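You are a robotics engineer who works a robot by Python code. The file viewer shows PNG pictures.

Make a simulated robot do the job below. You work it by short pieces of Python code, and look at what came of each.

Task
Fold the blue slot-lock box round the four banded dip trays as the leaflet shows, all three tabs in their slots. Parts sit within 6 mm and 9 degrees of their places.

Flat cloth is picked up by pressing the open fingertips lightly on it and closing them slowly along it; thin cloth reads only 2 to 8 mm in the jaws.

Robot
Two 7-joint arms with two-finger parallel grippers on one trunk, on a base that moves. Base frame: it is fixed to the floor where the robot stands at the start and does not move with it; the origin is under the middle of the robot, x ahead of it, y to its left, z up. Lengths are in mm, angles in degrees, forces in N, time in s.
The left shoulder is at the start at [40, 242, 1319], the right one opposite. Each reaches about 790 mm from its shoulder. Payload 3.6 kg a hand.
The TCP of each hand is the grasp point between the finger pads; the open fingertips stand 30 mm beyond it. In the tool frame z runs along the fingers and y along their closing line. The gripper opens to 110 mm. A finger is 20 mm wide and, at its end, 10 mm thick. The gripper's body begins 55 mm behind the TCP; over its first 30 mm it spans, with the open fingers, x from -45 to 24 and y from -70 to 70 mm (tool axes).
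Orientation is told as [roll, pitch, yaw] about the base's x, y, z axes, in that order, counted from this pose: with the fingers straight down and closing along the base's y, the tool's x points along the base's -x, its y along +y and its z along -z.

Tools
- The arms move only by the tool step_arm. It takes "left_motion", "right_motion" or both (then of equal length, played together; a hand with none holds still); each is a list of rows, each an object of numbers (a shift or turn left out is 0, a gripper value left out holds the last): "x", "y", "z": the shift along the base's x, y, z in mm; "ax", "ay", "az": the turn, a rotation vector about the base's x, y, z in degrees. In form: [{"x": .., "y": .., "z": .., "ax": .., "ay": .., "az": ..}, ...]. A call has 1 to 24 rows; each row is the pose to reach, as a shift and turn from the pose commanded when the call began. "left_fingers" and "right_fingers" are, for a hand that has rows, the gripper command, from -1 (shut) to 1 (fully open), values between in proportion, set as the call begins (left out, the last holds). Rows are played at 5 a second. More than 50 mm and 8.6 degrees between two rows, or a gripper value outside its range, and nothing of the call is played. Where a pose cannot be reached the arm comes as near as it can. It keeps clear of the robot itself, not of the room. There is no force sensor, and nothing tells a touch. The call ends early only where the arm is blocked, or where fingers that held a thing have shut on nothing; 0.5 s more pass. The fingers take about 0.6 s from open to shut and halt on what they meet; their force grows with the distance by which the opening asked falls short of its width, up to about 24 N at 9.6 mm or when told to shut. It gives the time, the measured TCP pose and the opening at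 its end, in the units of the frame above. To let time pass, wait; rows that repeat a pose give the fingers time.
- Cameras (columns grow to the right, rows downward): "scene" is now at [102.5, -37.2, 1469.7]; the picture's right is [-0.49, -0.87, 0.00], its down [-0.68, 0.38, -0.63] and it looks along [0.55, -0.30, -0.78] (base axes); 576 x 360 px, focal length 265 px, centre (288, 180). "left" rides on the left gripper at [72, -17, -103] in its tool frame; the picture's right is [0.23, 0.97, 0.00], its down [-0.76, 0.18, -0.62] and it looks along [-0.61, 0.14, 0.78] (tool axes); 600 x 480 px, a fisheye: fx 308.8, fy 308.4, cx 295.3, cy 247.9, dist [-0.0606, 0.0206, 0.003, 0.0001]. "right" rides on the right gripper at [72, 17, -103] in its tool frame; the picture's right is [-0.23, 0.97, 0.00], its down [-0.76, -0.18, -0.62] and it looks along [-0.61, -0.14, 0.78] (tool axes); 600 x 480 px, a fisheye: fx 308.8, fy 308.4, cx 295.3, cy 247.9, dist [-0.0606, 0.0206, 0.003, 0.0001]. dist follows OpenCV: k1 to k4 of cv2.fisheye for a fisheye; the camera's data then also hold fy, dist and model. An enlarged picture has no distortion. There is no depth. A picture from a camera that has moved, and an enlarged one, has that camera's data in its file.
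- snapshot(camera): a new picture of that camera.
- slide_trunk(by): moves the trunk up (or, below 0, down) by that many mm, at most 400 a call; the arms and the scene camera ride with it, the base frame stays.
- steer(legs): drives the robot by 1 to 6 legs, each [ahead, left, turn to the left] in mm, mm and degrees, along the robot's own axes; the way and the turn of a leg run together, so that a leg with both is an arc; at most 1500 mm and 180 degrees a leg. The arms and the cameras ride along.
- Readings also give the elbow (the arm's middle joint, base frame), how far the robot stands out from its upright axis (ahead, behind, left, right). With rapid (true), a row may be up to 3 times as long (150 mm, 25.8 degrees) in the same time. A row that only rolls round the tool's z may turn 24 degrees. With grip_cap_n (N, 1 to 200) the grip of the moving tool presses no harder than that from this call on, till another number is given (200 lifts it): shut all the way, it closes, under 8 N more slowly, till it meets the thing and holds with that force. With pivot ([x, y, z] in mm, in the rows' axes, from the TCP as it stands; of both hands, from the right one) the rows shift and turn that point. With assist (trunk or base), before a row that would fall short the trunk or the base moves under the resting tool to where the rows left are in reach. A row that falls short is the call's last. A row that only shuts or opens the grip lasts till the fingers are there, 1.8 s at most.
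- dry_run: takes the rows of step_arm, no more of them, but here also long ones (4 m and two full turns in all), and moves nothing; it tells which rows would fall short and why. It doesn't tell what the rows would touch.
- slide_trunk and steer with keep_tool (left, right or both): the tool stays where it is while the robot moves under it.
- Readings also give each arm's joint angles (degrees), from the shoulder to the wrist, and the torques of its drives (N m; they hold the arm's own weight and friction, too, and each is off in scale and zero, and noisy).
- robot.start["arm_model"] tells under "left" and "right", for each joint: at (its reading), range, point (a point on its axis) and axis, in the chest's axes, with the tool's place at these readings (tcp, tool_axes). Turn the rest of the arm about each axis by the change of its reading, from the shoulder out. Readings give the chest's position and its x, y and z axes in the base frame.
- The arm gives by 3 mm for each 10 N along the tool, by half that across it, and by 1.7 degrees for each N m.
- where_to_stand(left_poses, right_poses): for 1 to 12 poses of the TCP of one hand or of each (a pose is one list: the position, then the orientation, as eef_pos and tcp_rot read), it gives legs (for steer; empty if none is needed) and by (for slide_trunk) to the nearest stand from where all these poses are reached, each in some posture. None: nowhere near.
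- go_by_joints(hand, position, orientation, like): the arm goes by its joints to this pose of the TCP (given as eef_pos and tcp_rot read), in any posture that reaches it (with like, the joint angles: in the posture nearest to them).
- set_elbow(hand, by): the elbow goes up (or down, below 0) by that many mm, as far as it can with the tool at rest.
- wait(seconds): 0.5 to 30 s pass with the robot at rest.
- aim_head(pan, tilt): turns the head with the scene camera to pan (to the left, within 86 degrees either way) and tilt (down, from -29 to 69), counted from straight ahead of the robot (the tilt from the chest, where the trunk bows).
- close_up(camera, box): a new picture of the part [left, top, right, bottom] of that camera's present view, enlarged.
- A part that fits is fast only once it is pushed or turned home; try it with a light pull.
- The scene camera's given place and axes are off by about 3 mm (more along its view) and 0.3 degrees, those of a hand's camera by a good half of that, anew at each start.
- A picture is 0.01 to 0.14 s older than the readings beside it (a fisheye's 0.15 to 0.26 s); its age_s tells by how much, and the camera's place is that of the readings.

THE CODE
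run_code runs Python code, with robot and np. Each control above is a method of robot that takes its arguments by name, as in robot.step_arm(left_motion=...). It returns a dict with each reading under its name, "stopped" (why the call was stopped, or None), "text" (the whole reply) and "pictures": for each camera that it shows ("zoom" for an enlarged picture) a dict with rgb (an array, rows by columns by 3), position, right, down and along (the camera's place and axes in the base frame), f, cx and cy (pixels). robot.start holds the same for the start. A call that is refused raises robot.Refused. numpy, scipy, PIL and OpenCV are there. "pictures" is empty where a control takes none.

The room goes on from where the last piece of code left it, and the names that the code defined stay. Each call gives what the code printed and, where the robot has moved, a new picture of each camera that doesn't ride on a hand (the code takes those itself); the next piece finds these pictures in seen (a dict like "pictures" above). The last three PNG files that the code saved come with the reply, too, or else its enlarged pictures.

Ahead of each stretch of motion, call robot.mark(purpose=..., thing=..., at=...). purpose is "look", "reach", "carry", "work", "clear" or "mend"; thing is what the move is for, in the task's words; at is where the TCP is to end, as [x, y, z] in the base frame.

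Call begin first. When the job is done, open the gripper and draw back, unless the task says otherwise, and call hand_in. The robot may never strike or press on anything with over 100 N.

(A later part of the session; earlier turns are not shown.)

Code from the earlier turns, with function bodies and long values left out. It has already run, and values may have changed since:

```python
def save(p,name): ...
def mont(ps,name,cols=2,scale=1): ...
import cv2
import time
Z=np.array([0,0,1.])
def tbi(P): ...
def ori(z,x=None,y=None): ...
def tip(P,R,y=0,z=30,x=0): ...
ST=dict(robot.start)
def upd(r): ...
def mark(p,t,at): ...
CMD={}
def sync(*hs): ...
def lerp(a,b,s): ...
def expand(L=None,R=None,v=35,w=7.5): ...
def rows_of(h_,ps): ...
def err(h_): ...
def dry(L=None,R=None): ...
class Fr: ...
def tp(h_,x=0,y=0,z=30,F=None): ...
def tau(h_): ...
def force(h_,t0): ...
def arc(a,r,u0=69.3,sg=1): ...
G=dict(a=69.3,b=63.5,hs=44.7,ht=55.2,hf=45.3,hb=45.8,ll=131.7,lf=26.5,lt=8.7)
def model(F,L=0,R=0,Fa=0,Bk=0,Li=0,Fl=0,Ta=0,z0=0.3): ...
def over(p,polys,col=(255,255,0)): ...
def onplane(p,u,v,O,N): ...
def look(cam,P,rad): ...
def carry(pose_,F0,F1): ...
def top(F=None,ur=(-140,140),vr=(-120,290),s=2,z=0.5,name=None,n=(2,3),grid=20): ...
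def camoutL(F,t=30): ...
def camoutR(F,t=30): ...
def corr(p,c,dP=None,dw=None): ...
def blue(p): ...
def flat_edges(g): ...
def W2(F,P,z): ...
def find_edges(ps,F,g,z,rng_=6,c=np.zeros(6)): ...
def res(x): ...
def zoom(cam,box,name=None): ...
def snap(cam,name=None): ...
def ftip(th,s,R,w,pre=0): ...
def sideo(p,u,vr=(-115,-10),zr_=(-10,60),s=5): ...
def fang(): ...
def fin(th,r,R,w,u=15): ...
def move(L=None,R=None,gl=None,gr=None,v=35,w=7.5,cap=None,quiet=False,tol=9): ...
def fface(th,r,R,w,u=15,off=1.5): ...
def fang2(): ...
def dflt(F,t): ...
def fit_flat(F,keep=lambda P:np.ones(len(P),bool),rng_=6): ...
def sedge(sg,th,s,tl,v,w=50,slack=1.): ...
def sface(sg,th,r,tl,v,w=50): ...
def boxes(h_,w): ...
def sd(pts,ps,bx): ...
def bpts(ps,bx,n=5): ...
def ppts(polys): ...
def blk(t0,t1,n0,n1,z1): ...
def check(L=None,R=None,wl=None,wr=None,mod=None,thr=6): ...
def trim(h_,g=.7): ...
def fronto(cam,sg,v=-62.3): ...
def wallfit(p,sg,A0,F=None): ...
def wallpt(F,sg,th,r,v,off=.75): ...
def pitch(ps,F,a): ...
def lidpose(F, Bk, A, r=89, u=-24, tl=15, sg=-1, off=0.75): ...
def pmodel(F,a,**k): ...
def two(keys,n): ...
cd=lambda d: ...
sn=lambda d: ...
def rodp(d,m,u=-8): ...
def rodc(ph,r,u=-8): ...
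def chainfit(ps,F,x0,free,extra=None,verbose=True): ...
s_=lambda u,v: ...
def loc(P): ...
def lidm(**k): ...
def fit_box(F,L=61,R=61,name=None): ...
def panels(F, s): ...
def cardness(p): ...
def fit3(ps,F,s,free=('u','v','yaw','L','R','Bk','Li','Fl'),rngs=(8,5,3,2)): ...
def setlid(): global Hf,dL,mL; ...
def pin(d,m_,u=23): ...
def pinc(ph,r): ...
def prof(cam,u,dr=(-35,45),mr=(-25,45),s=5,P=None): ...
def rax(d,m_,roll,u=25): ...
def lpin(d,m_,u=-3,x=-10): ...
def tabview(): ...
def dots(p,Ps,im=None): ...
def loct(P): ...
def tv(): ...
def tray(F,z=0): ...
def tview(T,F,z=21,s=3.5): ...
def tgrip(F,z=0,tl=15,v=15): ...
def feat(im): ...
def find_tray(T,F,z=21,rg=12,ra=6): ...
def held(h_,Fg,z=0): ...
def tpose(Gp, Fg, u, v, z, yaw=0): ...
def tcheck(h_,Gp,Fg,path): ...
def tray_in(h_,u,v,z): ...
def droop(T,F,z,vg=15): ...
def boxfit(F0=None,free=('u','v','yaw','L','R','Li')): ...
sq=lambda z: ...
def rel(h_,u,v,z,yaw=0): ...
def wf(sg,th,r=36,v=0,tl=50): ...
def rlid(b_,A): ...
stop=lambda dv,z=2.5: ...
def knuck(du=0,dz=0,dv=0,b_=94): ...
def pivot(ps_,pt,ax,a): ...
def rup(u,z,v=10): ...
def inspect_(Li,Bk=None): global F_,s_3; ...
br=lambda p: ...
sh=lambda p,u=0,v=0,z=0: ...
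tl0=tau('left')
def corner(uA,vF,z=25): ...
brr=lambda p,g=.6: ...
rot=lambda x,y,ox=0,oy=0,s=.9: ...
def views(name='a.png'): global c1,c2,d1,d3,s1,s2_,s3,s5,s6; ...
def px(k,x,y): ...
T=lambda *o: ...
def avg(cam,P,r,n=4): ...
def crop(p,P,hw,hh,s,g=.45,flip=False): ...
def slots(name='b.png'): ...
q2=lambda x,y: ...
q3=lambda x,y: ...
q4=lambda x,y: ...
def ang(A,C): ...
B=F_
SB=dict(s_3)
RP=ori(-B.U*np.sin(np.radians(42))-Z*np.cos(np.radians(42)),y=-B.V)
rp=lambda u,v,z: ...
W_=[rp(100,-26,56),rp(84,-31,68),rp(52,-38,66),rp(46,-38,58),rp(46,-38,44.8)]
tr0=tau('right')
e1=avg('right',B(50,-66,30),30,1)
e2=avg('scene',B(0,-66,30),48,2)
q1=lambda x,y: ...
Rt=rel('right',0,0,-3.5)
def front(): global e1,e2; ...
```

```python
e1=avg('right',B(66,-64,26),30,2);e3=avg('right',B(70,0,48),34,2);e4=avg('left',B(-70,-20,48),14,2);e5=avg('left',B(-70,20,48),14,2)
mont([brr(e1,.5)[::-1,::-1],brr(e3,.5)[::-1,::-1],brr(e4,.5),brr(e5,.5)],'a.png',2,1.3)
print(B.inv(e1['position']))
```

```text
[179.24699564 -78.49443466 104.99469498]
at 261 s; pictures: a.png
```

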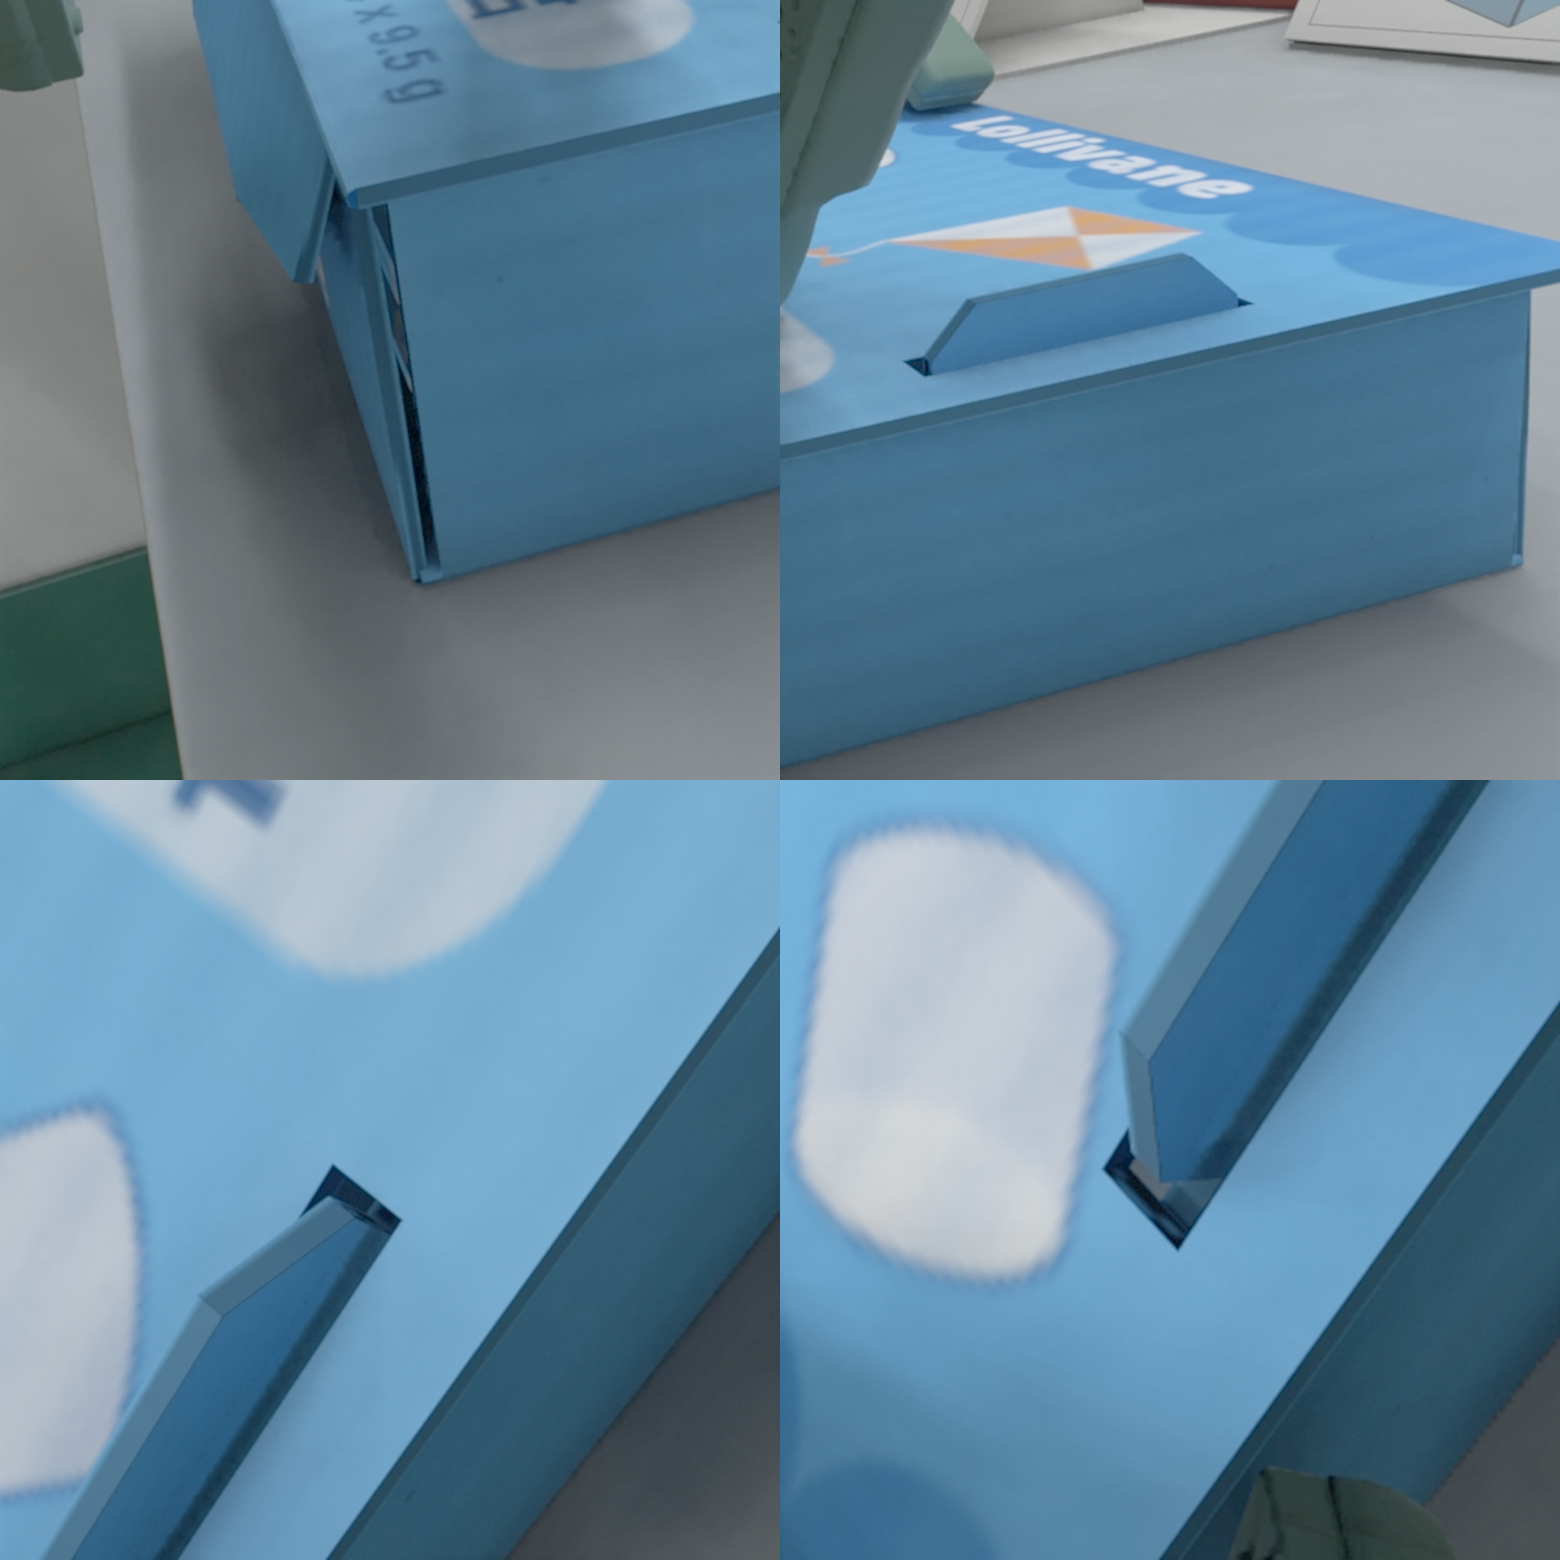

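```python
q1=lambda x,y:(e1,599-x/1.3,599-y/1.3);q3=lambda x,y:(e3,e3['rgb'].shape[1]-1-(x-780)/1.3,e3['rgb'].shape[0]-1-y/1.3)
print(e1['rgb'].shape,e3['rgb'].shape)
for nm,q,u in (('lid top',q1(357,190),79.4),('lid under',q1(359,208),79.4),('foot',q1(423,584),69.7),('K',q1(294,279),65.5),('flapR',q1(238,200),31),('lid top rear',q3(1555,270),79.4),('lid top mid',q3(1170,360),79.4),('foot rear',q3(1521,565),69.7),('tab top f',q3(975,303),72),('tab top r',q3(1190,257),72),('slot f',q3(926,377),72),('slot r',q3(1253,303),72),('tab r',q3(1238,305),72),('tab f',q3(931,374),72),('fw out',q1(362,230),69.3)):
    print(nm,B.inv(onplane(*q,B(u,0,0),B.U)).round(1))
```

```text
(600, 600, 3) (600, 600, 3)
lid top [ 79.4 -65.3  47.5]
lid under [ 79.4 -65.3  45.9]
foot [ 69.7 -63.5   0.7]
K [ 65.5 -70.6  32.1]
flapR [ 31.  -73.2  21.8]
lid top rear [79.4 54.9 47.2]
lid top mid [79.4  4.1 47.1]
foot rear [69.7 63.4  0.6]
tab top f [ 72.  -14.2  55.1]
tab top r [72.  13.4 55. ]
slot f [ 72.  -20.9  47.5]
slot r [72.  21.6 47.6]
tab r [72.  19.6 47.8]
tab f [ 72.  -20.3  47.7]
fw out [ 69.3 -64.   37.7]
at 261 s; pictures: none, as the robot has not moved
```

```python
import os,glob
Hm=cv2.getPerspectiveTransform(np.float32([(166,793),(203,917),(541,1001),(500,808)]),np.float32([(-69.3,44.8),(-69.3,-.5),(69.3,-.5),(69.3,44.8)]))
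print(cv2.perspectiveTransform(np.float32([[(267,873),(272,893),(368,908)]]),Hm))
fs=sorted(glob.glob('*.png'));print(len(fs),fs[:5],fs[-8:])
e2=avg('scene',B(0,-70,20),22,4);e6=avg('right',B(25,-68,21),10,4)
a1=zoom('scene',[312,32,360,68]);a2=zoom('scene',[212,66,260,102]);a3=zoom('scene',[262,68,310,104])
mont([brr(e2,.45),brr(e6,.45)[::-1,::-1][100:500],a1,a2,a3],'a.png',2,1.3)
```

```text
[[[-23.126543  20.628115]
  [-23.420979  14.10322 ]
  [ 18.886179  14.993418]]]
3 ['a.png', 'b.png', 'c.png'] ['a.png', 'b.png', 'c.png']
at 261 s; pictures: a.png
```

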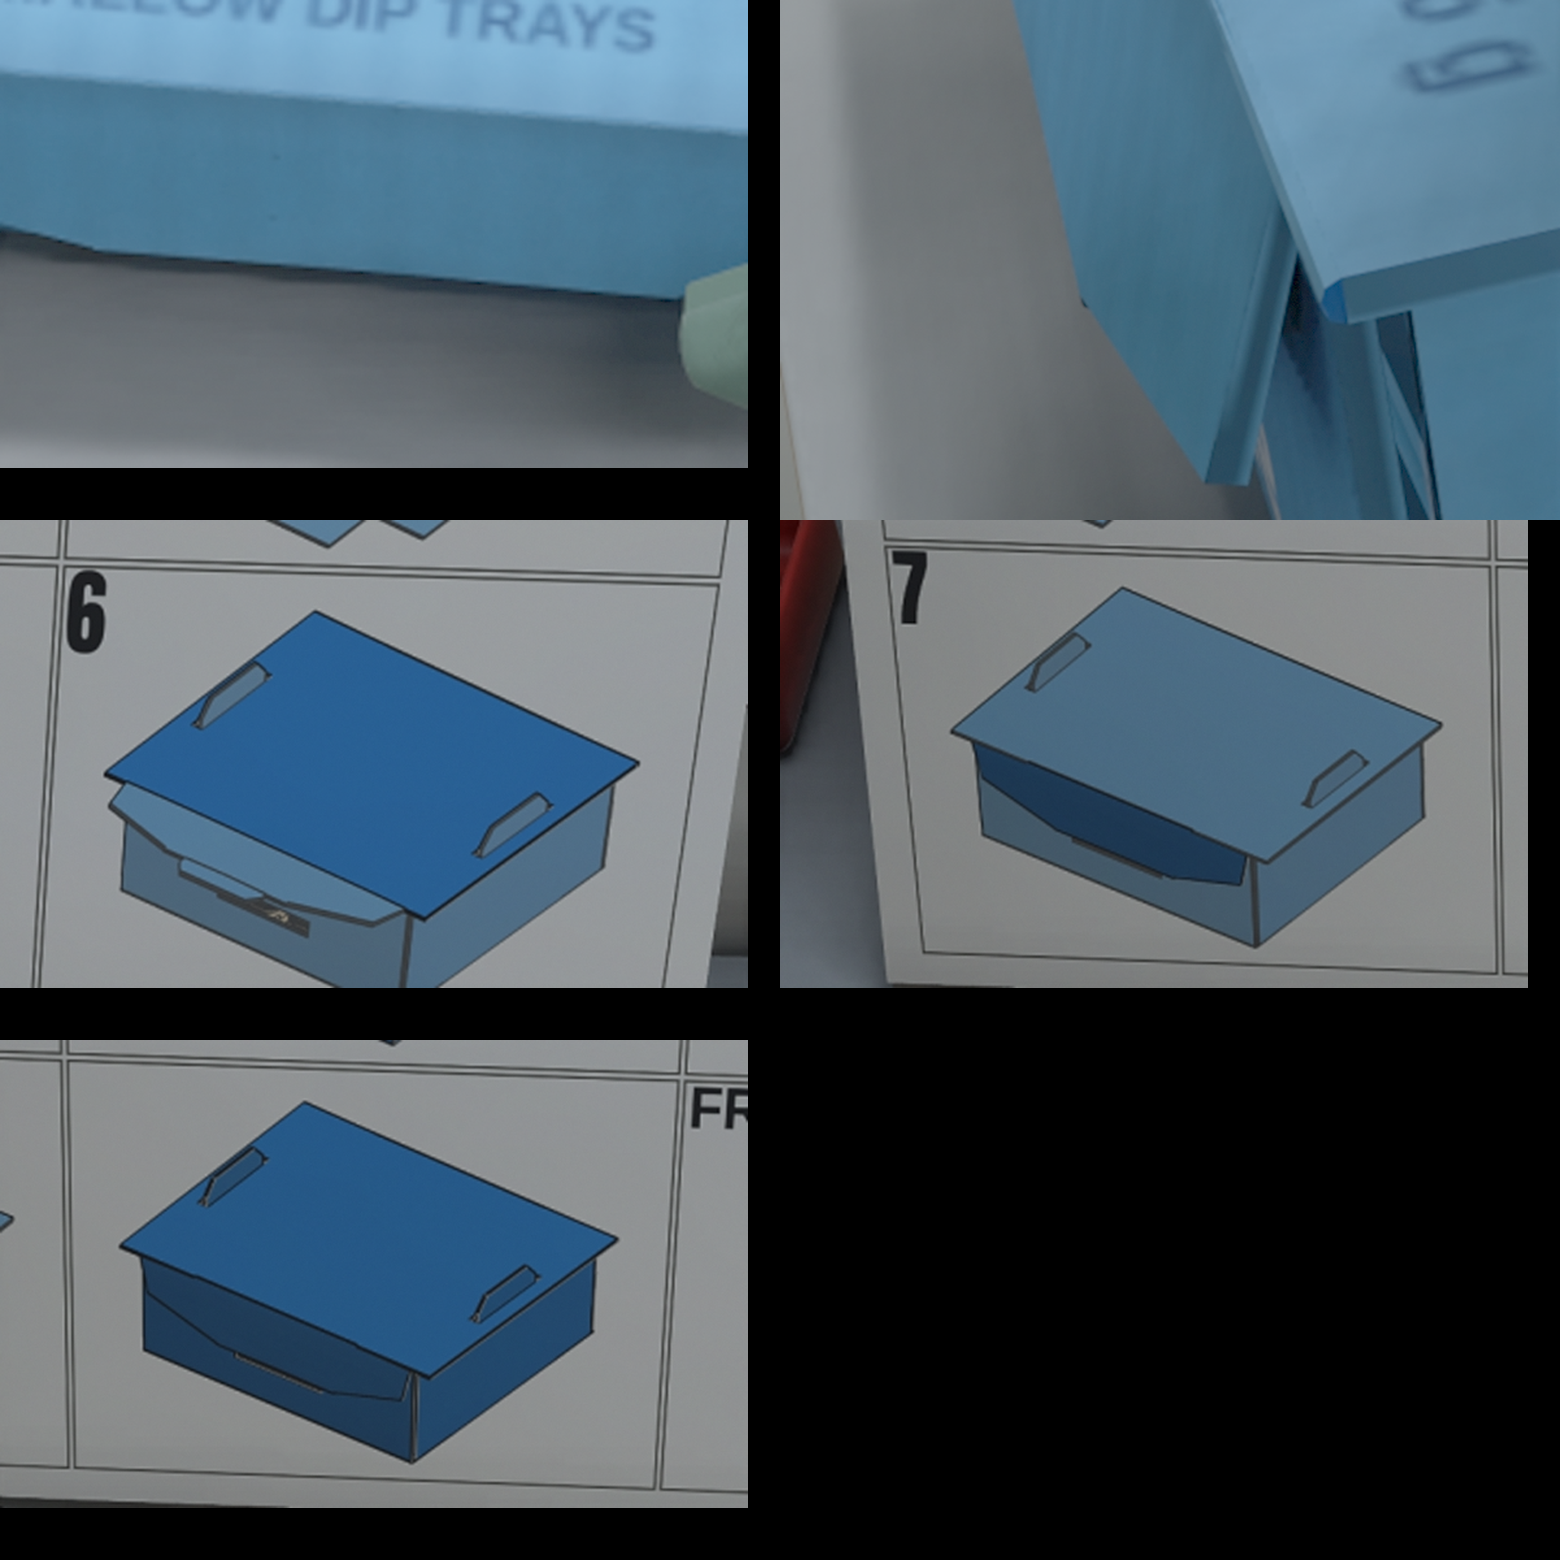

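```python
G['ll']=128.;SB.update(Bk=89,Li=91,Fl=73.5,Fa=89.5,L=88.7,R=88.7)
def LO(az,tilt):
    h=B.U*cd(az)+B.V*sn(az);return ori(h*sn(tilt)-Z*cd(tilt),y=np.cross(Z,h))
for az,tl in ((30,54),(40,54),(22,53)):
    RL=LO(az,tl);lp=lambda u,v,z:tip(B(u,v,z),RL,x=-10,y=35)
    L0=(CMD['left'][0]-CMD['left'][1][:,2]*35,CMD['left'][1])
    Le=lp(-42,-84,27);Lm=lerp(L0,Le,.5);Lm=(B(-125,-45,85),Lm[1]);Ln=lerp(L0,Le,.9);Ln=(B(-85,-115,62),Ln[1])
    W_=[L0,Lm,Ln,Le]
    print(az,tl,dry(W_+[lp(0,-68,24)],None));check(W_,None,wl=50,mod=model(B,**SB));print(B.inv(Le[0]+Le[1]@np.array([72,-17,-103])).round(0),B.inv(Le[0]).round(0))
print({k:v for k,v in ST.items() if 'elbow' in k or 'stands' in k})
```

```text
30 54 every row is in reach
l.f+-lid 4.2@0.79
[-151. -207.   39.] [ -51. -129.   37.]
40 54 every row is in reach
clear
[-128. -224.   39.] [ -43. -130.   37.]
22 53 every row is in reach
l.f+-lid 1.4@0.82
[-167. -190.   42.] [ -57. -128.   37.]
{'left_elbow': [450.2, 211.5, 988.8], 'right_elbow': [138.9, -494.5, 958.2], 'stands out': [526.0, 301.0, 464.0, 458.0]}
at 261 s; pictures: scene
```

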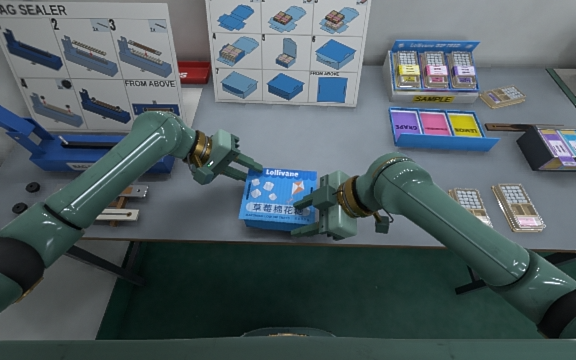

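```python
RL=LO(42,61);lp=lambda u,v,z:tip(B(u,v,z),RL,x=-10,y=35)
L0=(CMD['left'][0]-CMD['left'][1][:,2]*35,CMD['left'][1])
Le=lp(-40,-84,26);Lm=lerp(L0,Le,.5);Lm=(B(-128,-45,80),Lm[1]);Ln=lerp(L0,Le,.92);Ln=(B(-78,-122,55),Ln[1])
W_=[L0,Lm,Ln,Le]
print(dry(W_+[lp(-20,-66,24)],None));check(W_+[lp(-22,-75,24)],None,wl=50,mod=model(B,**SB),thr=12);print(B.inv(Le[0]+Le[1]@np.array([72,-17,-103])).round(0),B.inv(Le[0]).round(0),ang(L0[1],Le[1]))
print([j['range'] for j in robot.start['arm_model']['left']['joints']] if 'joints' in robot.start['arm_model']['left'] else robot.start['arm_model']['left'].keys())
```

```text
every row is in reach
l.f+-L 10.6@0.03; l.f+-lid 7.0@0.71; l.f+-flap 3.8@1.00; l.f+-tab 4.3@1.00; l.f+-table 7.5@1.00; l.f--B 7.1@0.03; l.f--lid 7.2@0.03
[-121. -227.   19.] [ -40. -131.   32.] 82.41975980682452
dict_keys(['at', 'range', 'point', 'axis', 'slides', 'tcp', 'tool_axes'])
at 261 s; pictures: scene
```

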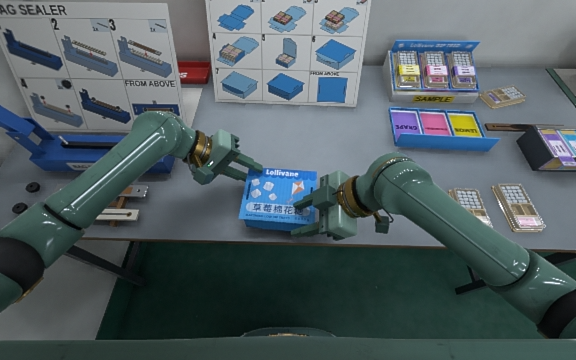

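```python
Ln=(B(-86,-130,55),Ln[1]);W_=[L0,Lm,Ln,Le]
mark('reach','front flap and its tab',Le[0])
try: move(L=W_,gl=50,v=[12,40,40,16],w=8)
except RuntimeError as e: print(e)
tl0=tau('left')
robot.wait(seconds=.5) if False else None
time.sleep(.4)
e1=avg('left',B(-5,-66,20),26,2);print(B.inv(e1['position']))
mont([brr(e1,.45)[::-1,::-1],brr(look('left',B(0,-60,25),75),.5)[::-1,::-1]],'a.png',2,1.4)
```

```text
l [ 412.  -109.4  834.6] err [0.2 0.7 1.8] [-0.   0.   0.2] w 49.9 q [-12, 36, -37, 127, 32, -33, -2]
[-121.14715669 -226.63464407   19.90063389]
at 266 s; pictures: scene, a.png
```

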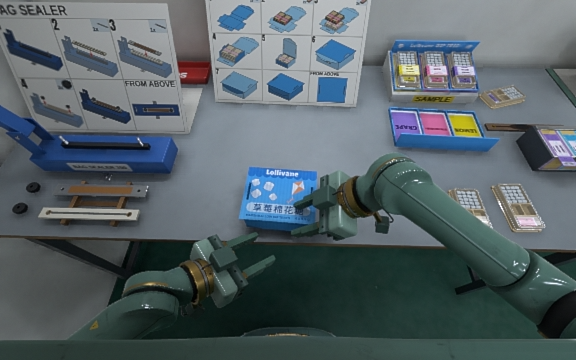

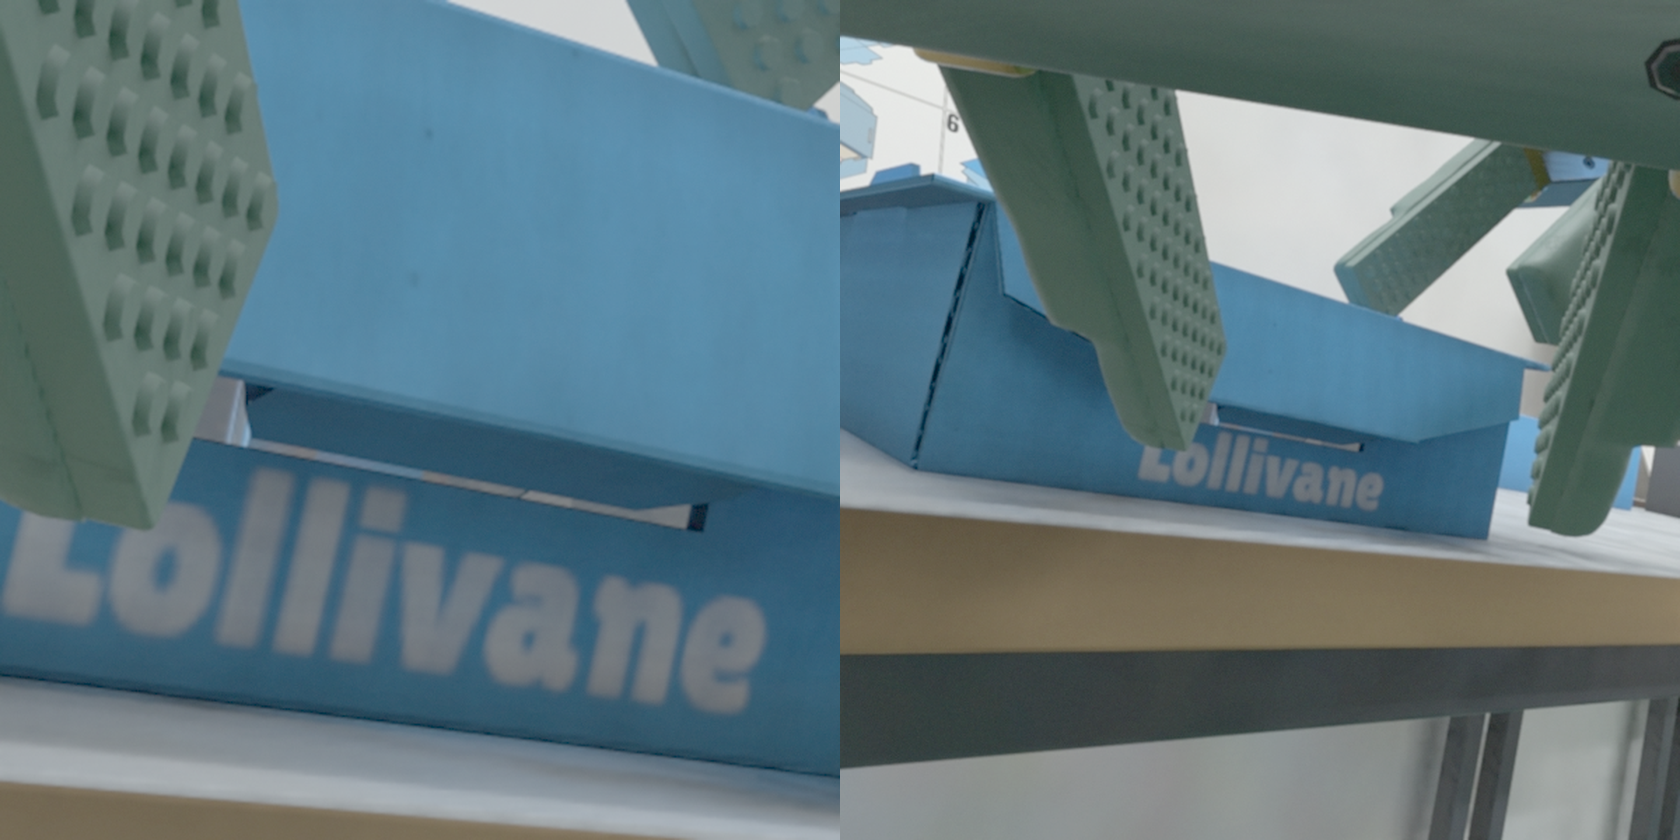

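```python
W_=[lp(8,-79,24.5),lp(12,-75,24.5),lp(12,-66,24.5)]
check(W_[:2],None,mod=model(B,**SB),thr=8)
mark('work','front tab into its slot',W_[-1][0])
move(L=W_[:2],v=[25,6],quiet=True);tl0=tau('left')
move(L=W_[2],v=2.3)
def front(name='a.png'):
    global e1,e2,e3
    time.sleep(.1)
    print('FR',force('right',tr0),'FL',force('left',tl0),'R',tp('right',10,-25),'L',tp('left',-10,35))
    e1=avg('right',B(66,-64,30),30,1);e2=avg('left',B(-12,-65,22),30,1);e3=avg('scene',B(0,-40,30),60,1)
    mont([brr(e1,.5)[::-1,::-1],brr(e2,.45)[::-1,::-1],brr(e3,.5)],name,3,1)
front()
```

```text
l.f+-flap 3.9@1.00; l.f+-tab 4.1@1.00
l [ 404.9 -164.3  831.9] err [-1.7  0.6  0.6] [0.2 0.3 0.2] w 49.8 q [-9, 25, -41, 123, 28, -40, -1]
FR [ 0.  -2.  -4.6] FL [1.3 2.8 0.9] R [ 46.5 -35.9  46.3] L [ 12.  -67.9  24.8]
at 268 s; pictures: scene, a.png
```

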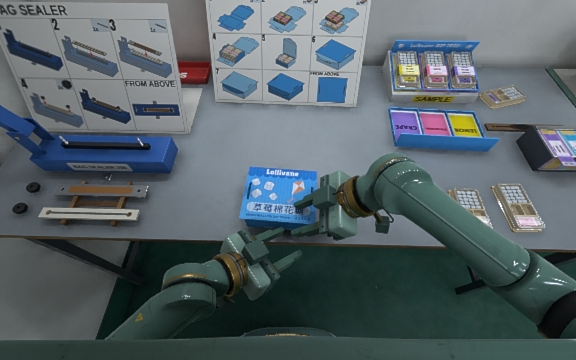

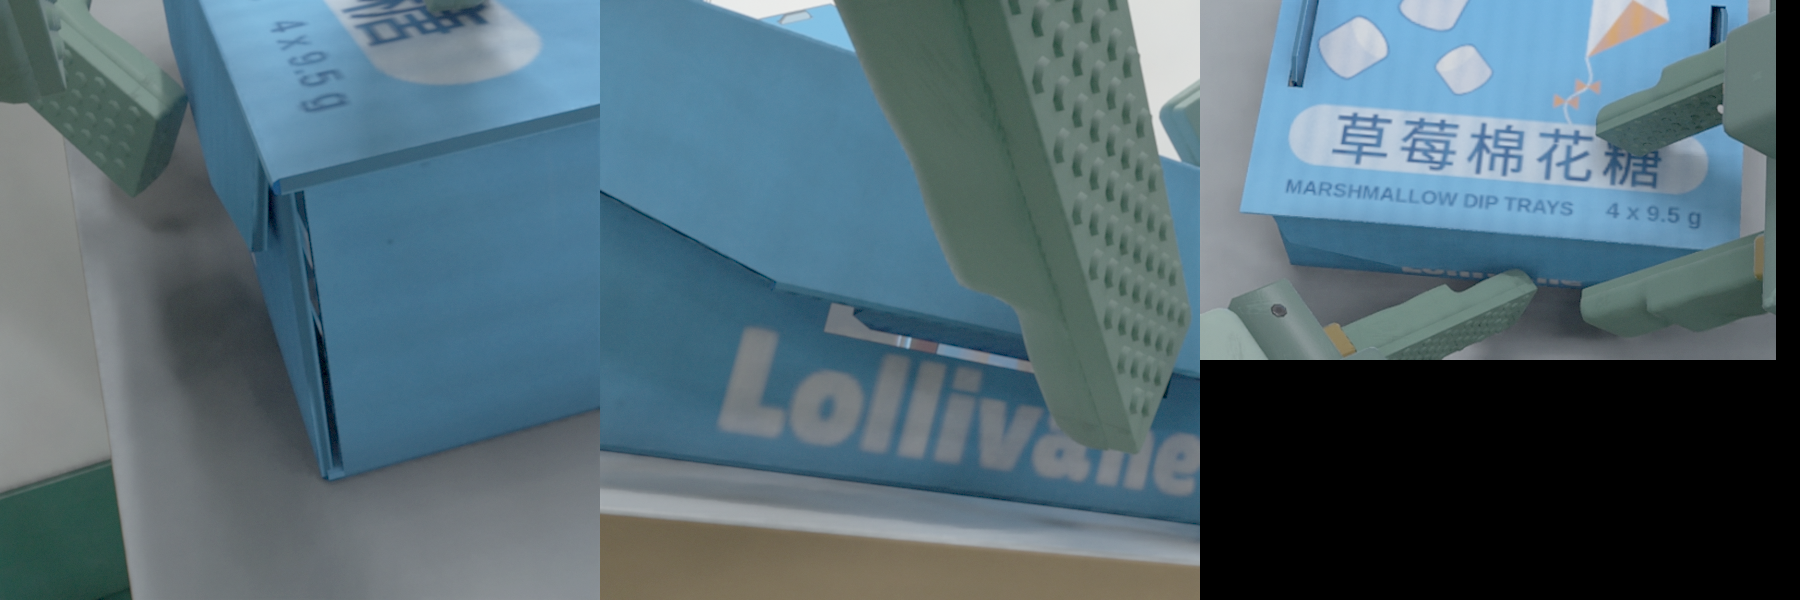

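```python
def meas(pts):
    for nm,q,u in pts: print(nm,B.inv(onplane(e1,599-q[0],599-q[1],B(u,0,0),B.U)).round(1),end='; ')
    print()
meas((('lid top',(281,180),79.4),('foot',(328,480),69.7),('K',(252,250),65.5),('flapR',(212,185),31),('fw out',(282,215),69.3)))
mont([brr(avg('right',B(50,-66,30),15,2),.5)[::-1,::-1],brr(avg('left',B(-18,-64,19),12,2),.45)[::-1,::-1],brr(avg('left',B(-68,-64,33),18,2),.45)[::-1,::-1]],'a.png',3,1)
```

```text
lid top [ 79.4 -65.1  47.3]; foot [ 69.7 -63.5   1.4]; K [ 65.5 -67.9  31.1]; flapR [ 31.  -69.2  21.1]; fw out [ 69.3 -64.2  37.1];
at 268 s; pictures: a.png
```

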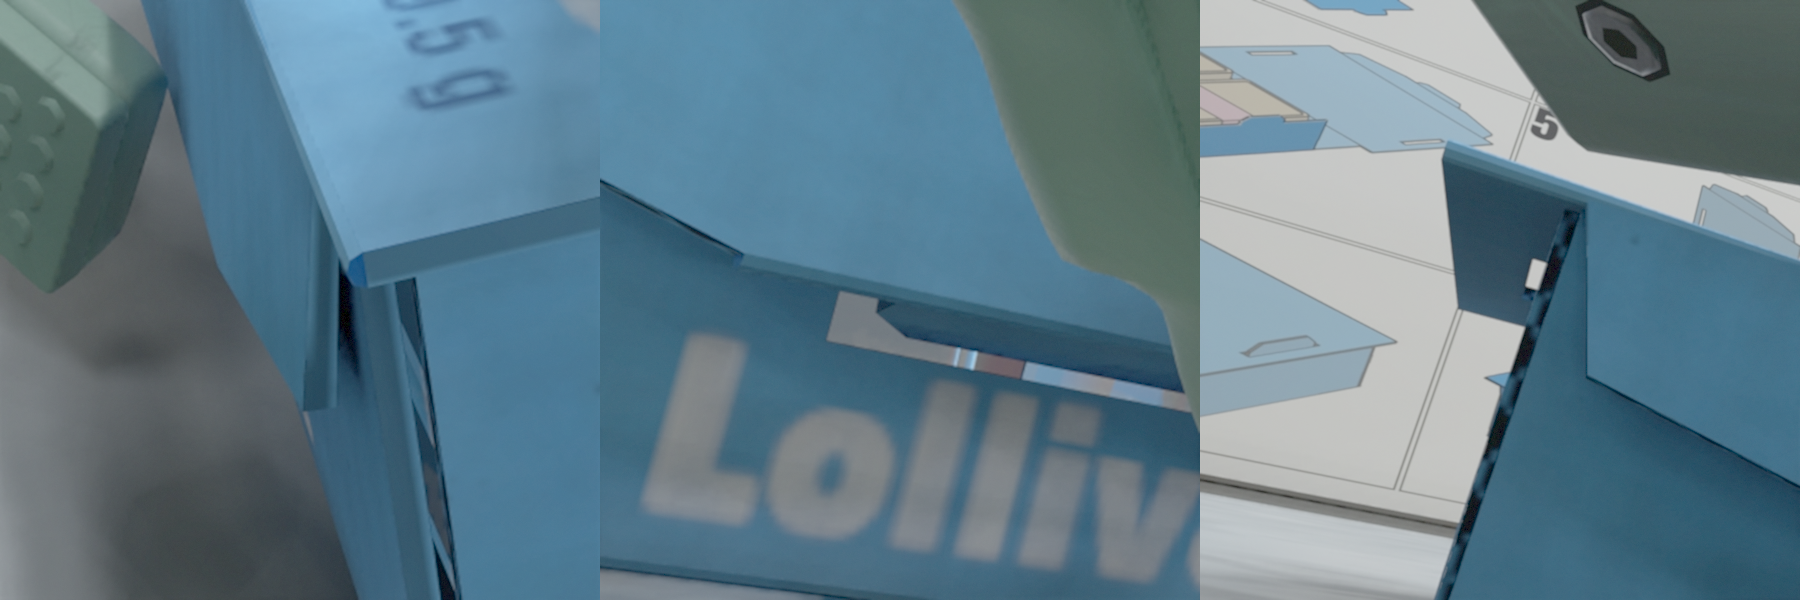

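```python
Lt=lp(12,-60.5,24.5)
mark('work','front tab into its slot',Lt[0])
move(L=Lt,R=rel('right',0,0,-1.3),v=1.4)
front()
```

```text
l [ 411.  -165.4  831.7] err [-0.6  1.8  0.4] [0.1 0.3 0.1] w 49.6 q [-8, 25, -41, 122, 29, -40, -1]
r [ 435.9 -231.3  875. ] err [ 3.2 -3.6  5. ] [ 0.1 -0.4  0.1] w 50.3 q [24, 31, -45, 119, 80, -82, -8]
FR [-2.1 -4.1 -6.7] FL [-0.5  3.7  0.5] R [ 47.8 -33.5  45.2] L [ 10.5 -61.9  24.6]
at 269 s; pictures: scene, a.png
```

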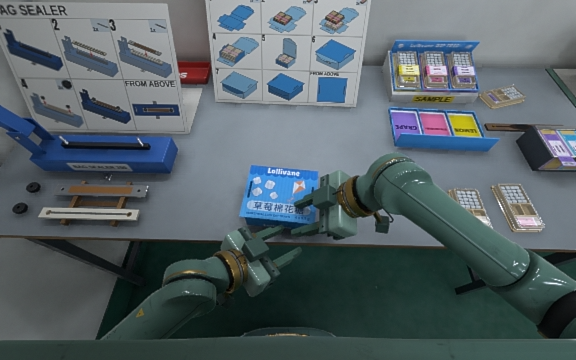

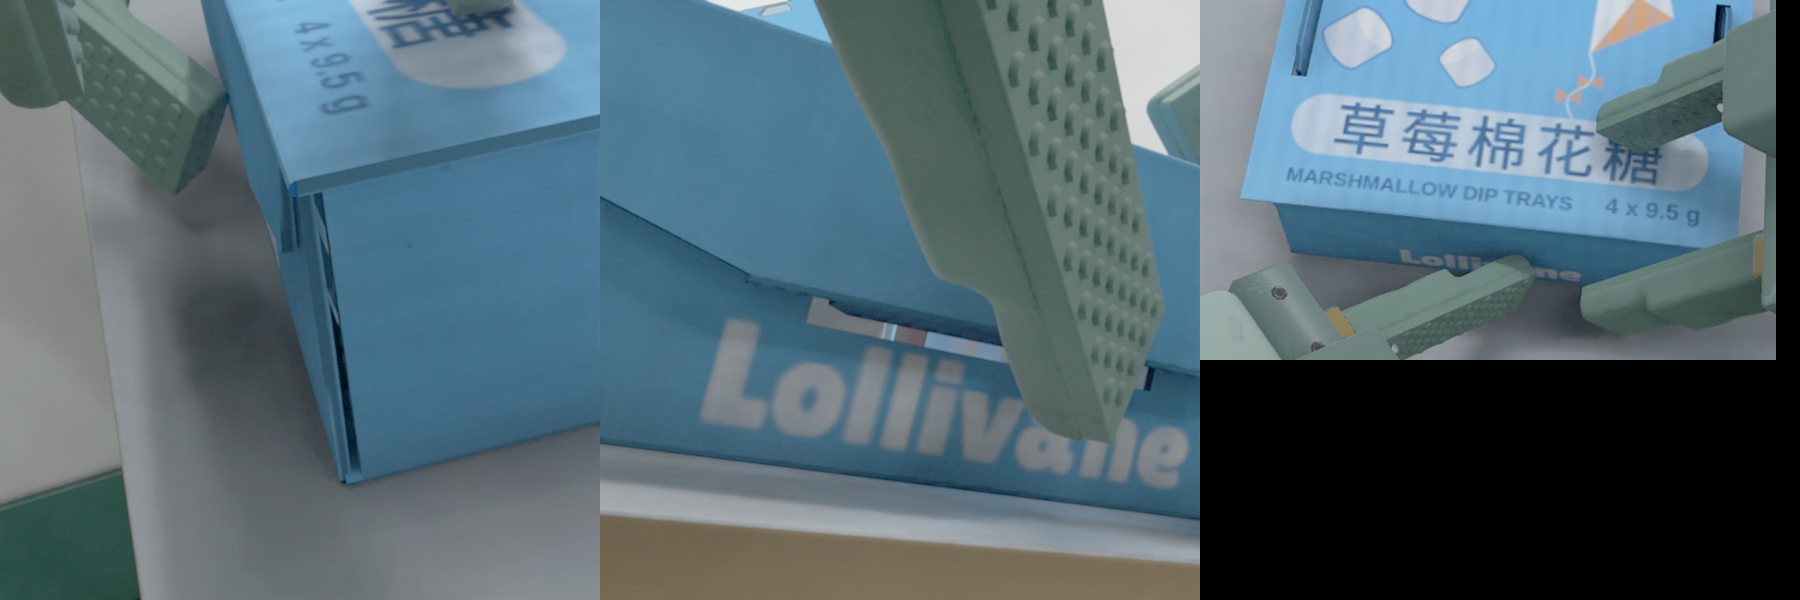

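```python
meas((('lid top',(298,181),79.4),('foot',(345,484),69.7),('K',(282,251),65.5),('flapR',(251,185),31),('fw out',(314,310),69.3)))
La=lp(12,-64,24.5);Lb=lp(10,-72,24.5)
Ra=rel('right',1,1.5,3);Rb=rel('right',1,1.5,8)
mark('clear','box',Lb[0])
move(L=[La,La,Lb],R=[Ra,Rb,Rb],v=[2,2.5,2.5])
front()
```

```text
lid top [ 79.4 -63.4  46.4]; foot [ 69.7 -61.9   0.3]; K [ 65.5 -64.7  30. ]; flapR [ 31.  -64.1  19.8]; fw out [ 69.3 -62.5  24. ]; 
l [ 403.1 -159.3  831.9] err [1.1 1.3 0.6] [-0.   0.1  0.2] w 49.8 q [-10, 26, -40, 123, 28, -39, -1]
r [ 435.5 -231.4  882. ] err [ 1.8 -2.1  4. ] [0.2 0.2 0.2] w 49.7 q [25, 31, -45, 120, 82, -83, -7]
FR [ 0.9 -0.7  1. ] FL [-0.1  0.5 -0. ] R [ 48.  -34.1  51.9] L [  8.2 -71.6  25. ]
at 271 s; pictures: scene, a.png
```

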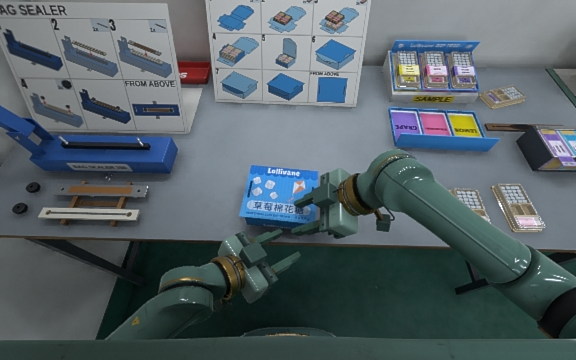

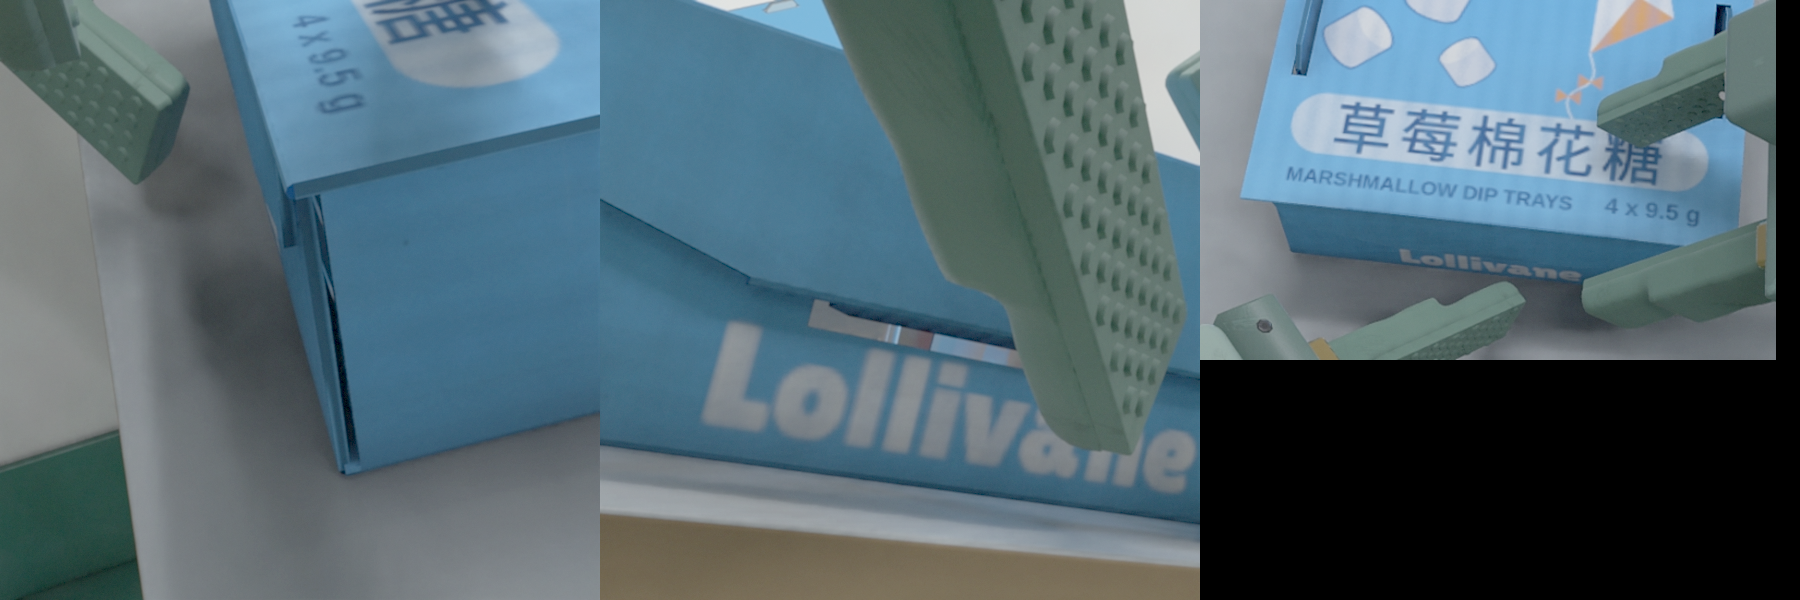

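```python
f0=[avg('right',B(55,-64,32),15,3),avg('left',B(-18,-62,20),12,3)]
upd(robot.wait(seconds=8))
f1=[avg('right',B(55,-64,32),15,3),avg('left',B(-18,-62,20),12,3)]
mont([brr(p,.5)[::-1,::-1] for p in (f0[0],f1[0],f0[1],f1[1])],'a.png',2,1)
```

```text
at 279 s; pictures: scene, a.png
```

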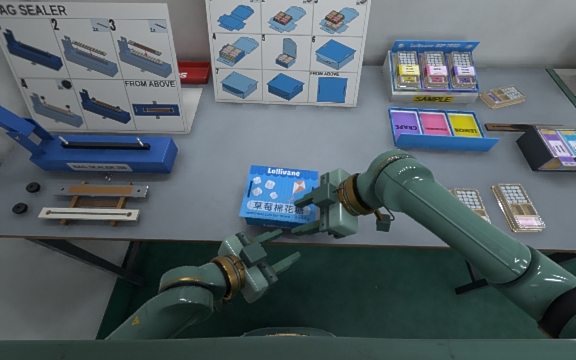

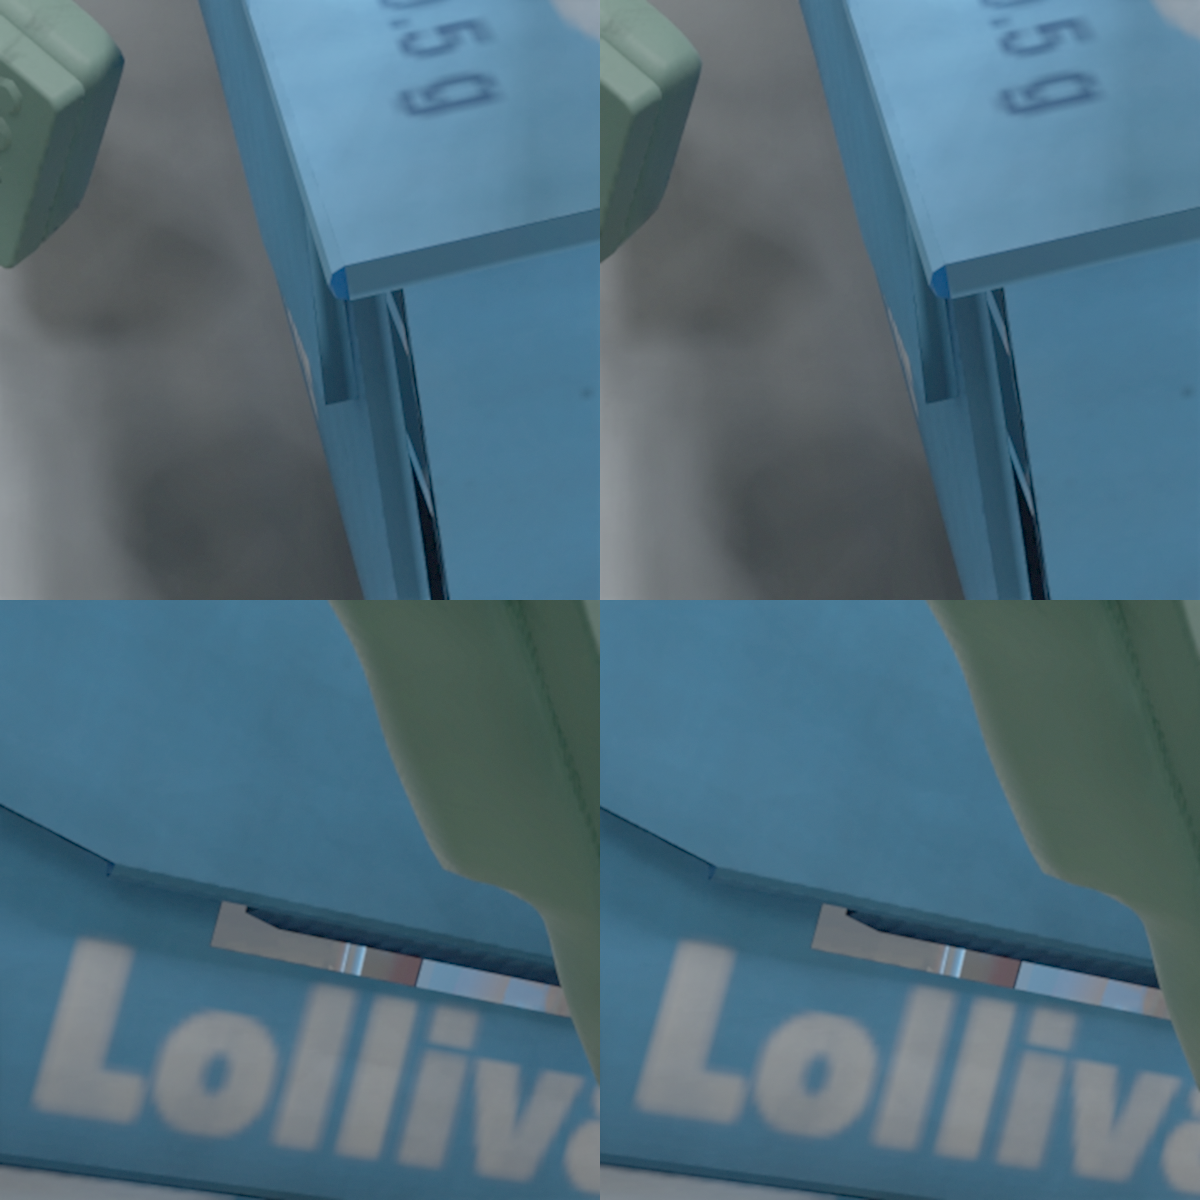

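```python
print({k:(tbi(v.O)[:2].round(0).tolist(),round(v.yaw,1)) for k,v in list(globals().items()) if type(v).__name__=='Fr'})
SB.update(Fl=90)
La=sh(CMD['left'],u=-35,v=-30,z=25);Lb=(B(-175,-130,150),LO(32,45))
Ra=sh(CMD['right'],u=20,z=35);Rb=(B(185,-70,175),RP)
print(dry([La,Lb],[Ra,Rb]));check([La,Lb],[Ra,Rb],wl=50,wr=50,mod=model(B,**SB),thr=10)
save(look('scene',B(0,0,40),110),'a.png')
```

```text
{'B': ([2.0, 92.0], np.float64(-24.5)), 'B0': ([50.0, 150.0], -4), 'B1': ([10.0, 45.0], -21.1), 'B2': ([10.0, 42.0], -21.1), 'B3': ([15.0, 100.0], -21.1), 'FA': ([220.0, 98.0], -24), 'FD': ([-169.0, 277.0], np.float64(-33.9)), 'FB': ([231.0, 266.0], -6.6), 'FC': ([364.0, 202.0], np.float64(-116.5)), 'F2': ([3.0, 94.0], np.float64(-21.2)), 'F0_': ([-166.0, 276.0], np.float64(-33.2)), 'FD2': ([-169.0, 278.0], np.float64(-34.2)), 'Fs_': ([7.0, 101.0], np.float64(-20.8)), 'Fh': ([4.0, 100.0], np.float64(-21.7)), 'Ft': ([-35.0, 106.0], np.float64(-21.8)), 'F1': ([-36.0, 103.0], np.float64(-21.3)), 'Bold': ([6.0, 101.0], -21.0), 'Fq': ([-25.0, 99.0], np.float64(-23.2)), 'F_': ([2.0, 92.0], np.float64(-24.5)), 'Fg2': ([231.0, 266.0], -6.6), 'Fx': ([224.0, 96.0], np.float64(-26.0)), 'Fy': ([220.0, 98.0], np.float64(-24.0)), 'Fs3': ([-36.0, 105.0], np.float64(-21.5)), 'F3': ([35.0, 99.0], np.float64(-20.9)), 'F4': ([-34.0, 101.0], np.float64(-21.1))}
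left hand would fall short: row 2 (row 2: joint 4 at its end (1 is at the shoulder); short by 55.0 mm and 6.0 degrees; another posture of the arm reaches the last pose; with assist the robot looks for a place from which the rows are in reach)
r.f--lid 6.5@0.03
at 279 s; pictures: scene, a.png
```

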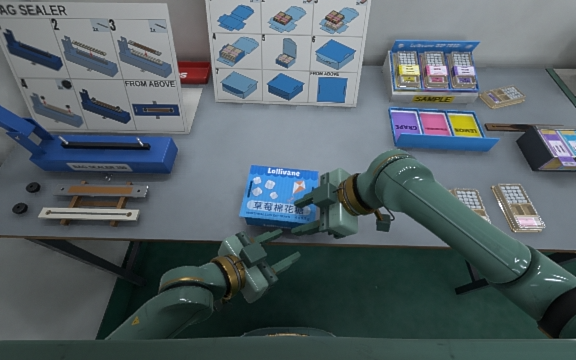

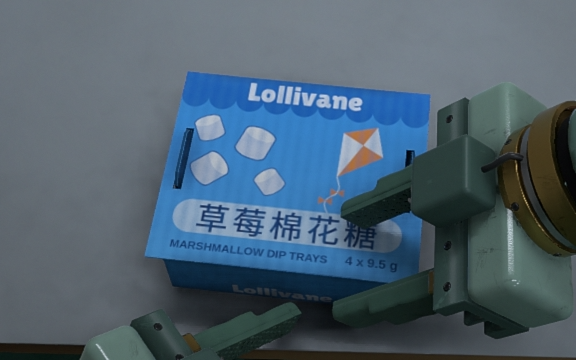

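```python
La=sh(CMD['left'],u=-90,v=-25,z=45);La=(La[0],LO(32,50))
Ra=sh(CMD['right'],u=40,z=60)
for P_,az,tl in (((-210,-60,130),10,35),((-220,-40,130),10,40),((-220,-80,110),15,30),((-220,-20,140),5,35)):
    Lb=(B(*P_),LO(az,tl));print(P_,dry([La,Lb],[Ra,Rb]));check([La,Lb],[Ra,Rb],wl=50,wr=50,mod=model(B,**SB),thr=10)
```

```text
(-210, -60, 130) every row is in reach
l.f+-flap 9.5@0.03; r.f--lid 6.1@0.03
(-220, -40, 130) every row is in reach
l.f+-flap 9.5@0.03; r.f--lid 6.1@0.03
(-220, -80, 110) every row is in reach
l.f+-flap 9.5@0.03; r.f--lid 6.1@0.03
(-220, -20, 140) every row is in reach
l.f+-flap 9.5@0.03; r.f--lid 6.1@0.03
at 279 s; pictures: scene
```

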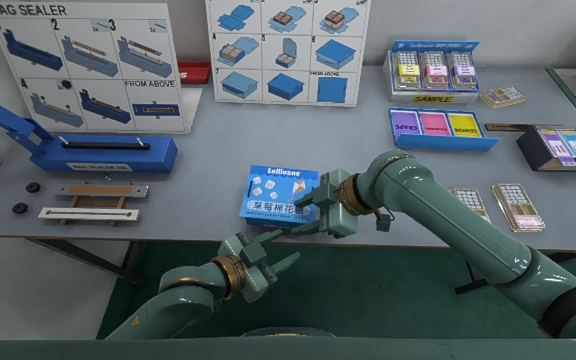

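```python
Lb=(B(-210,-60,130),LO(10,35))
mark('clear','box',Lb[0])
move(L=La,R=Ra,v=28,quiet=True)
check(Lb,Rb,wl=110,wr=110,mod=model(B,**SB),thr=15)
move(L=Lb,R=Rb,gl=110,gr=110,v=38)
sa=look('scene',B(0,0,35),85)
mont([brr(sa,.7),brr(look('right',B(20,0,30),90),.6)[::-1,::-1][100:500],brr(look('left',B(-20,0,30),90),.6)[::-1,::-1][100:500],brr(look('scene',B(0,-62,22),45),.5)],'a.png',2,1.3)
```

```text
clear
l [548.7  16.9 932.2] err [1.7 1.5 1.2] [-0.2  0.1 -0.3] w 110.0 q [32, 66, -40, 120, 112, -77, -26]
r [ 375.2 -340.8  978.3] err [ 1.3 -1.   2.3] [ 0.   0.1 -0. ] w 109.9 q [24, 58, -28, 135, 108, -83, -9]
at 282 s; pictures: scene, a.png
```

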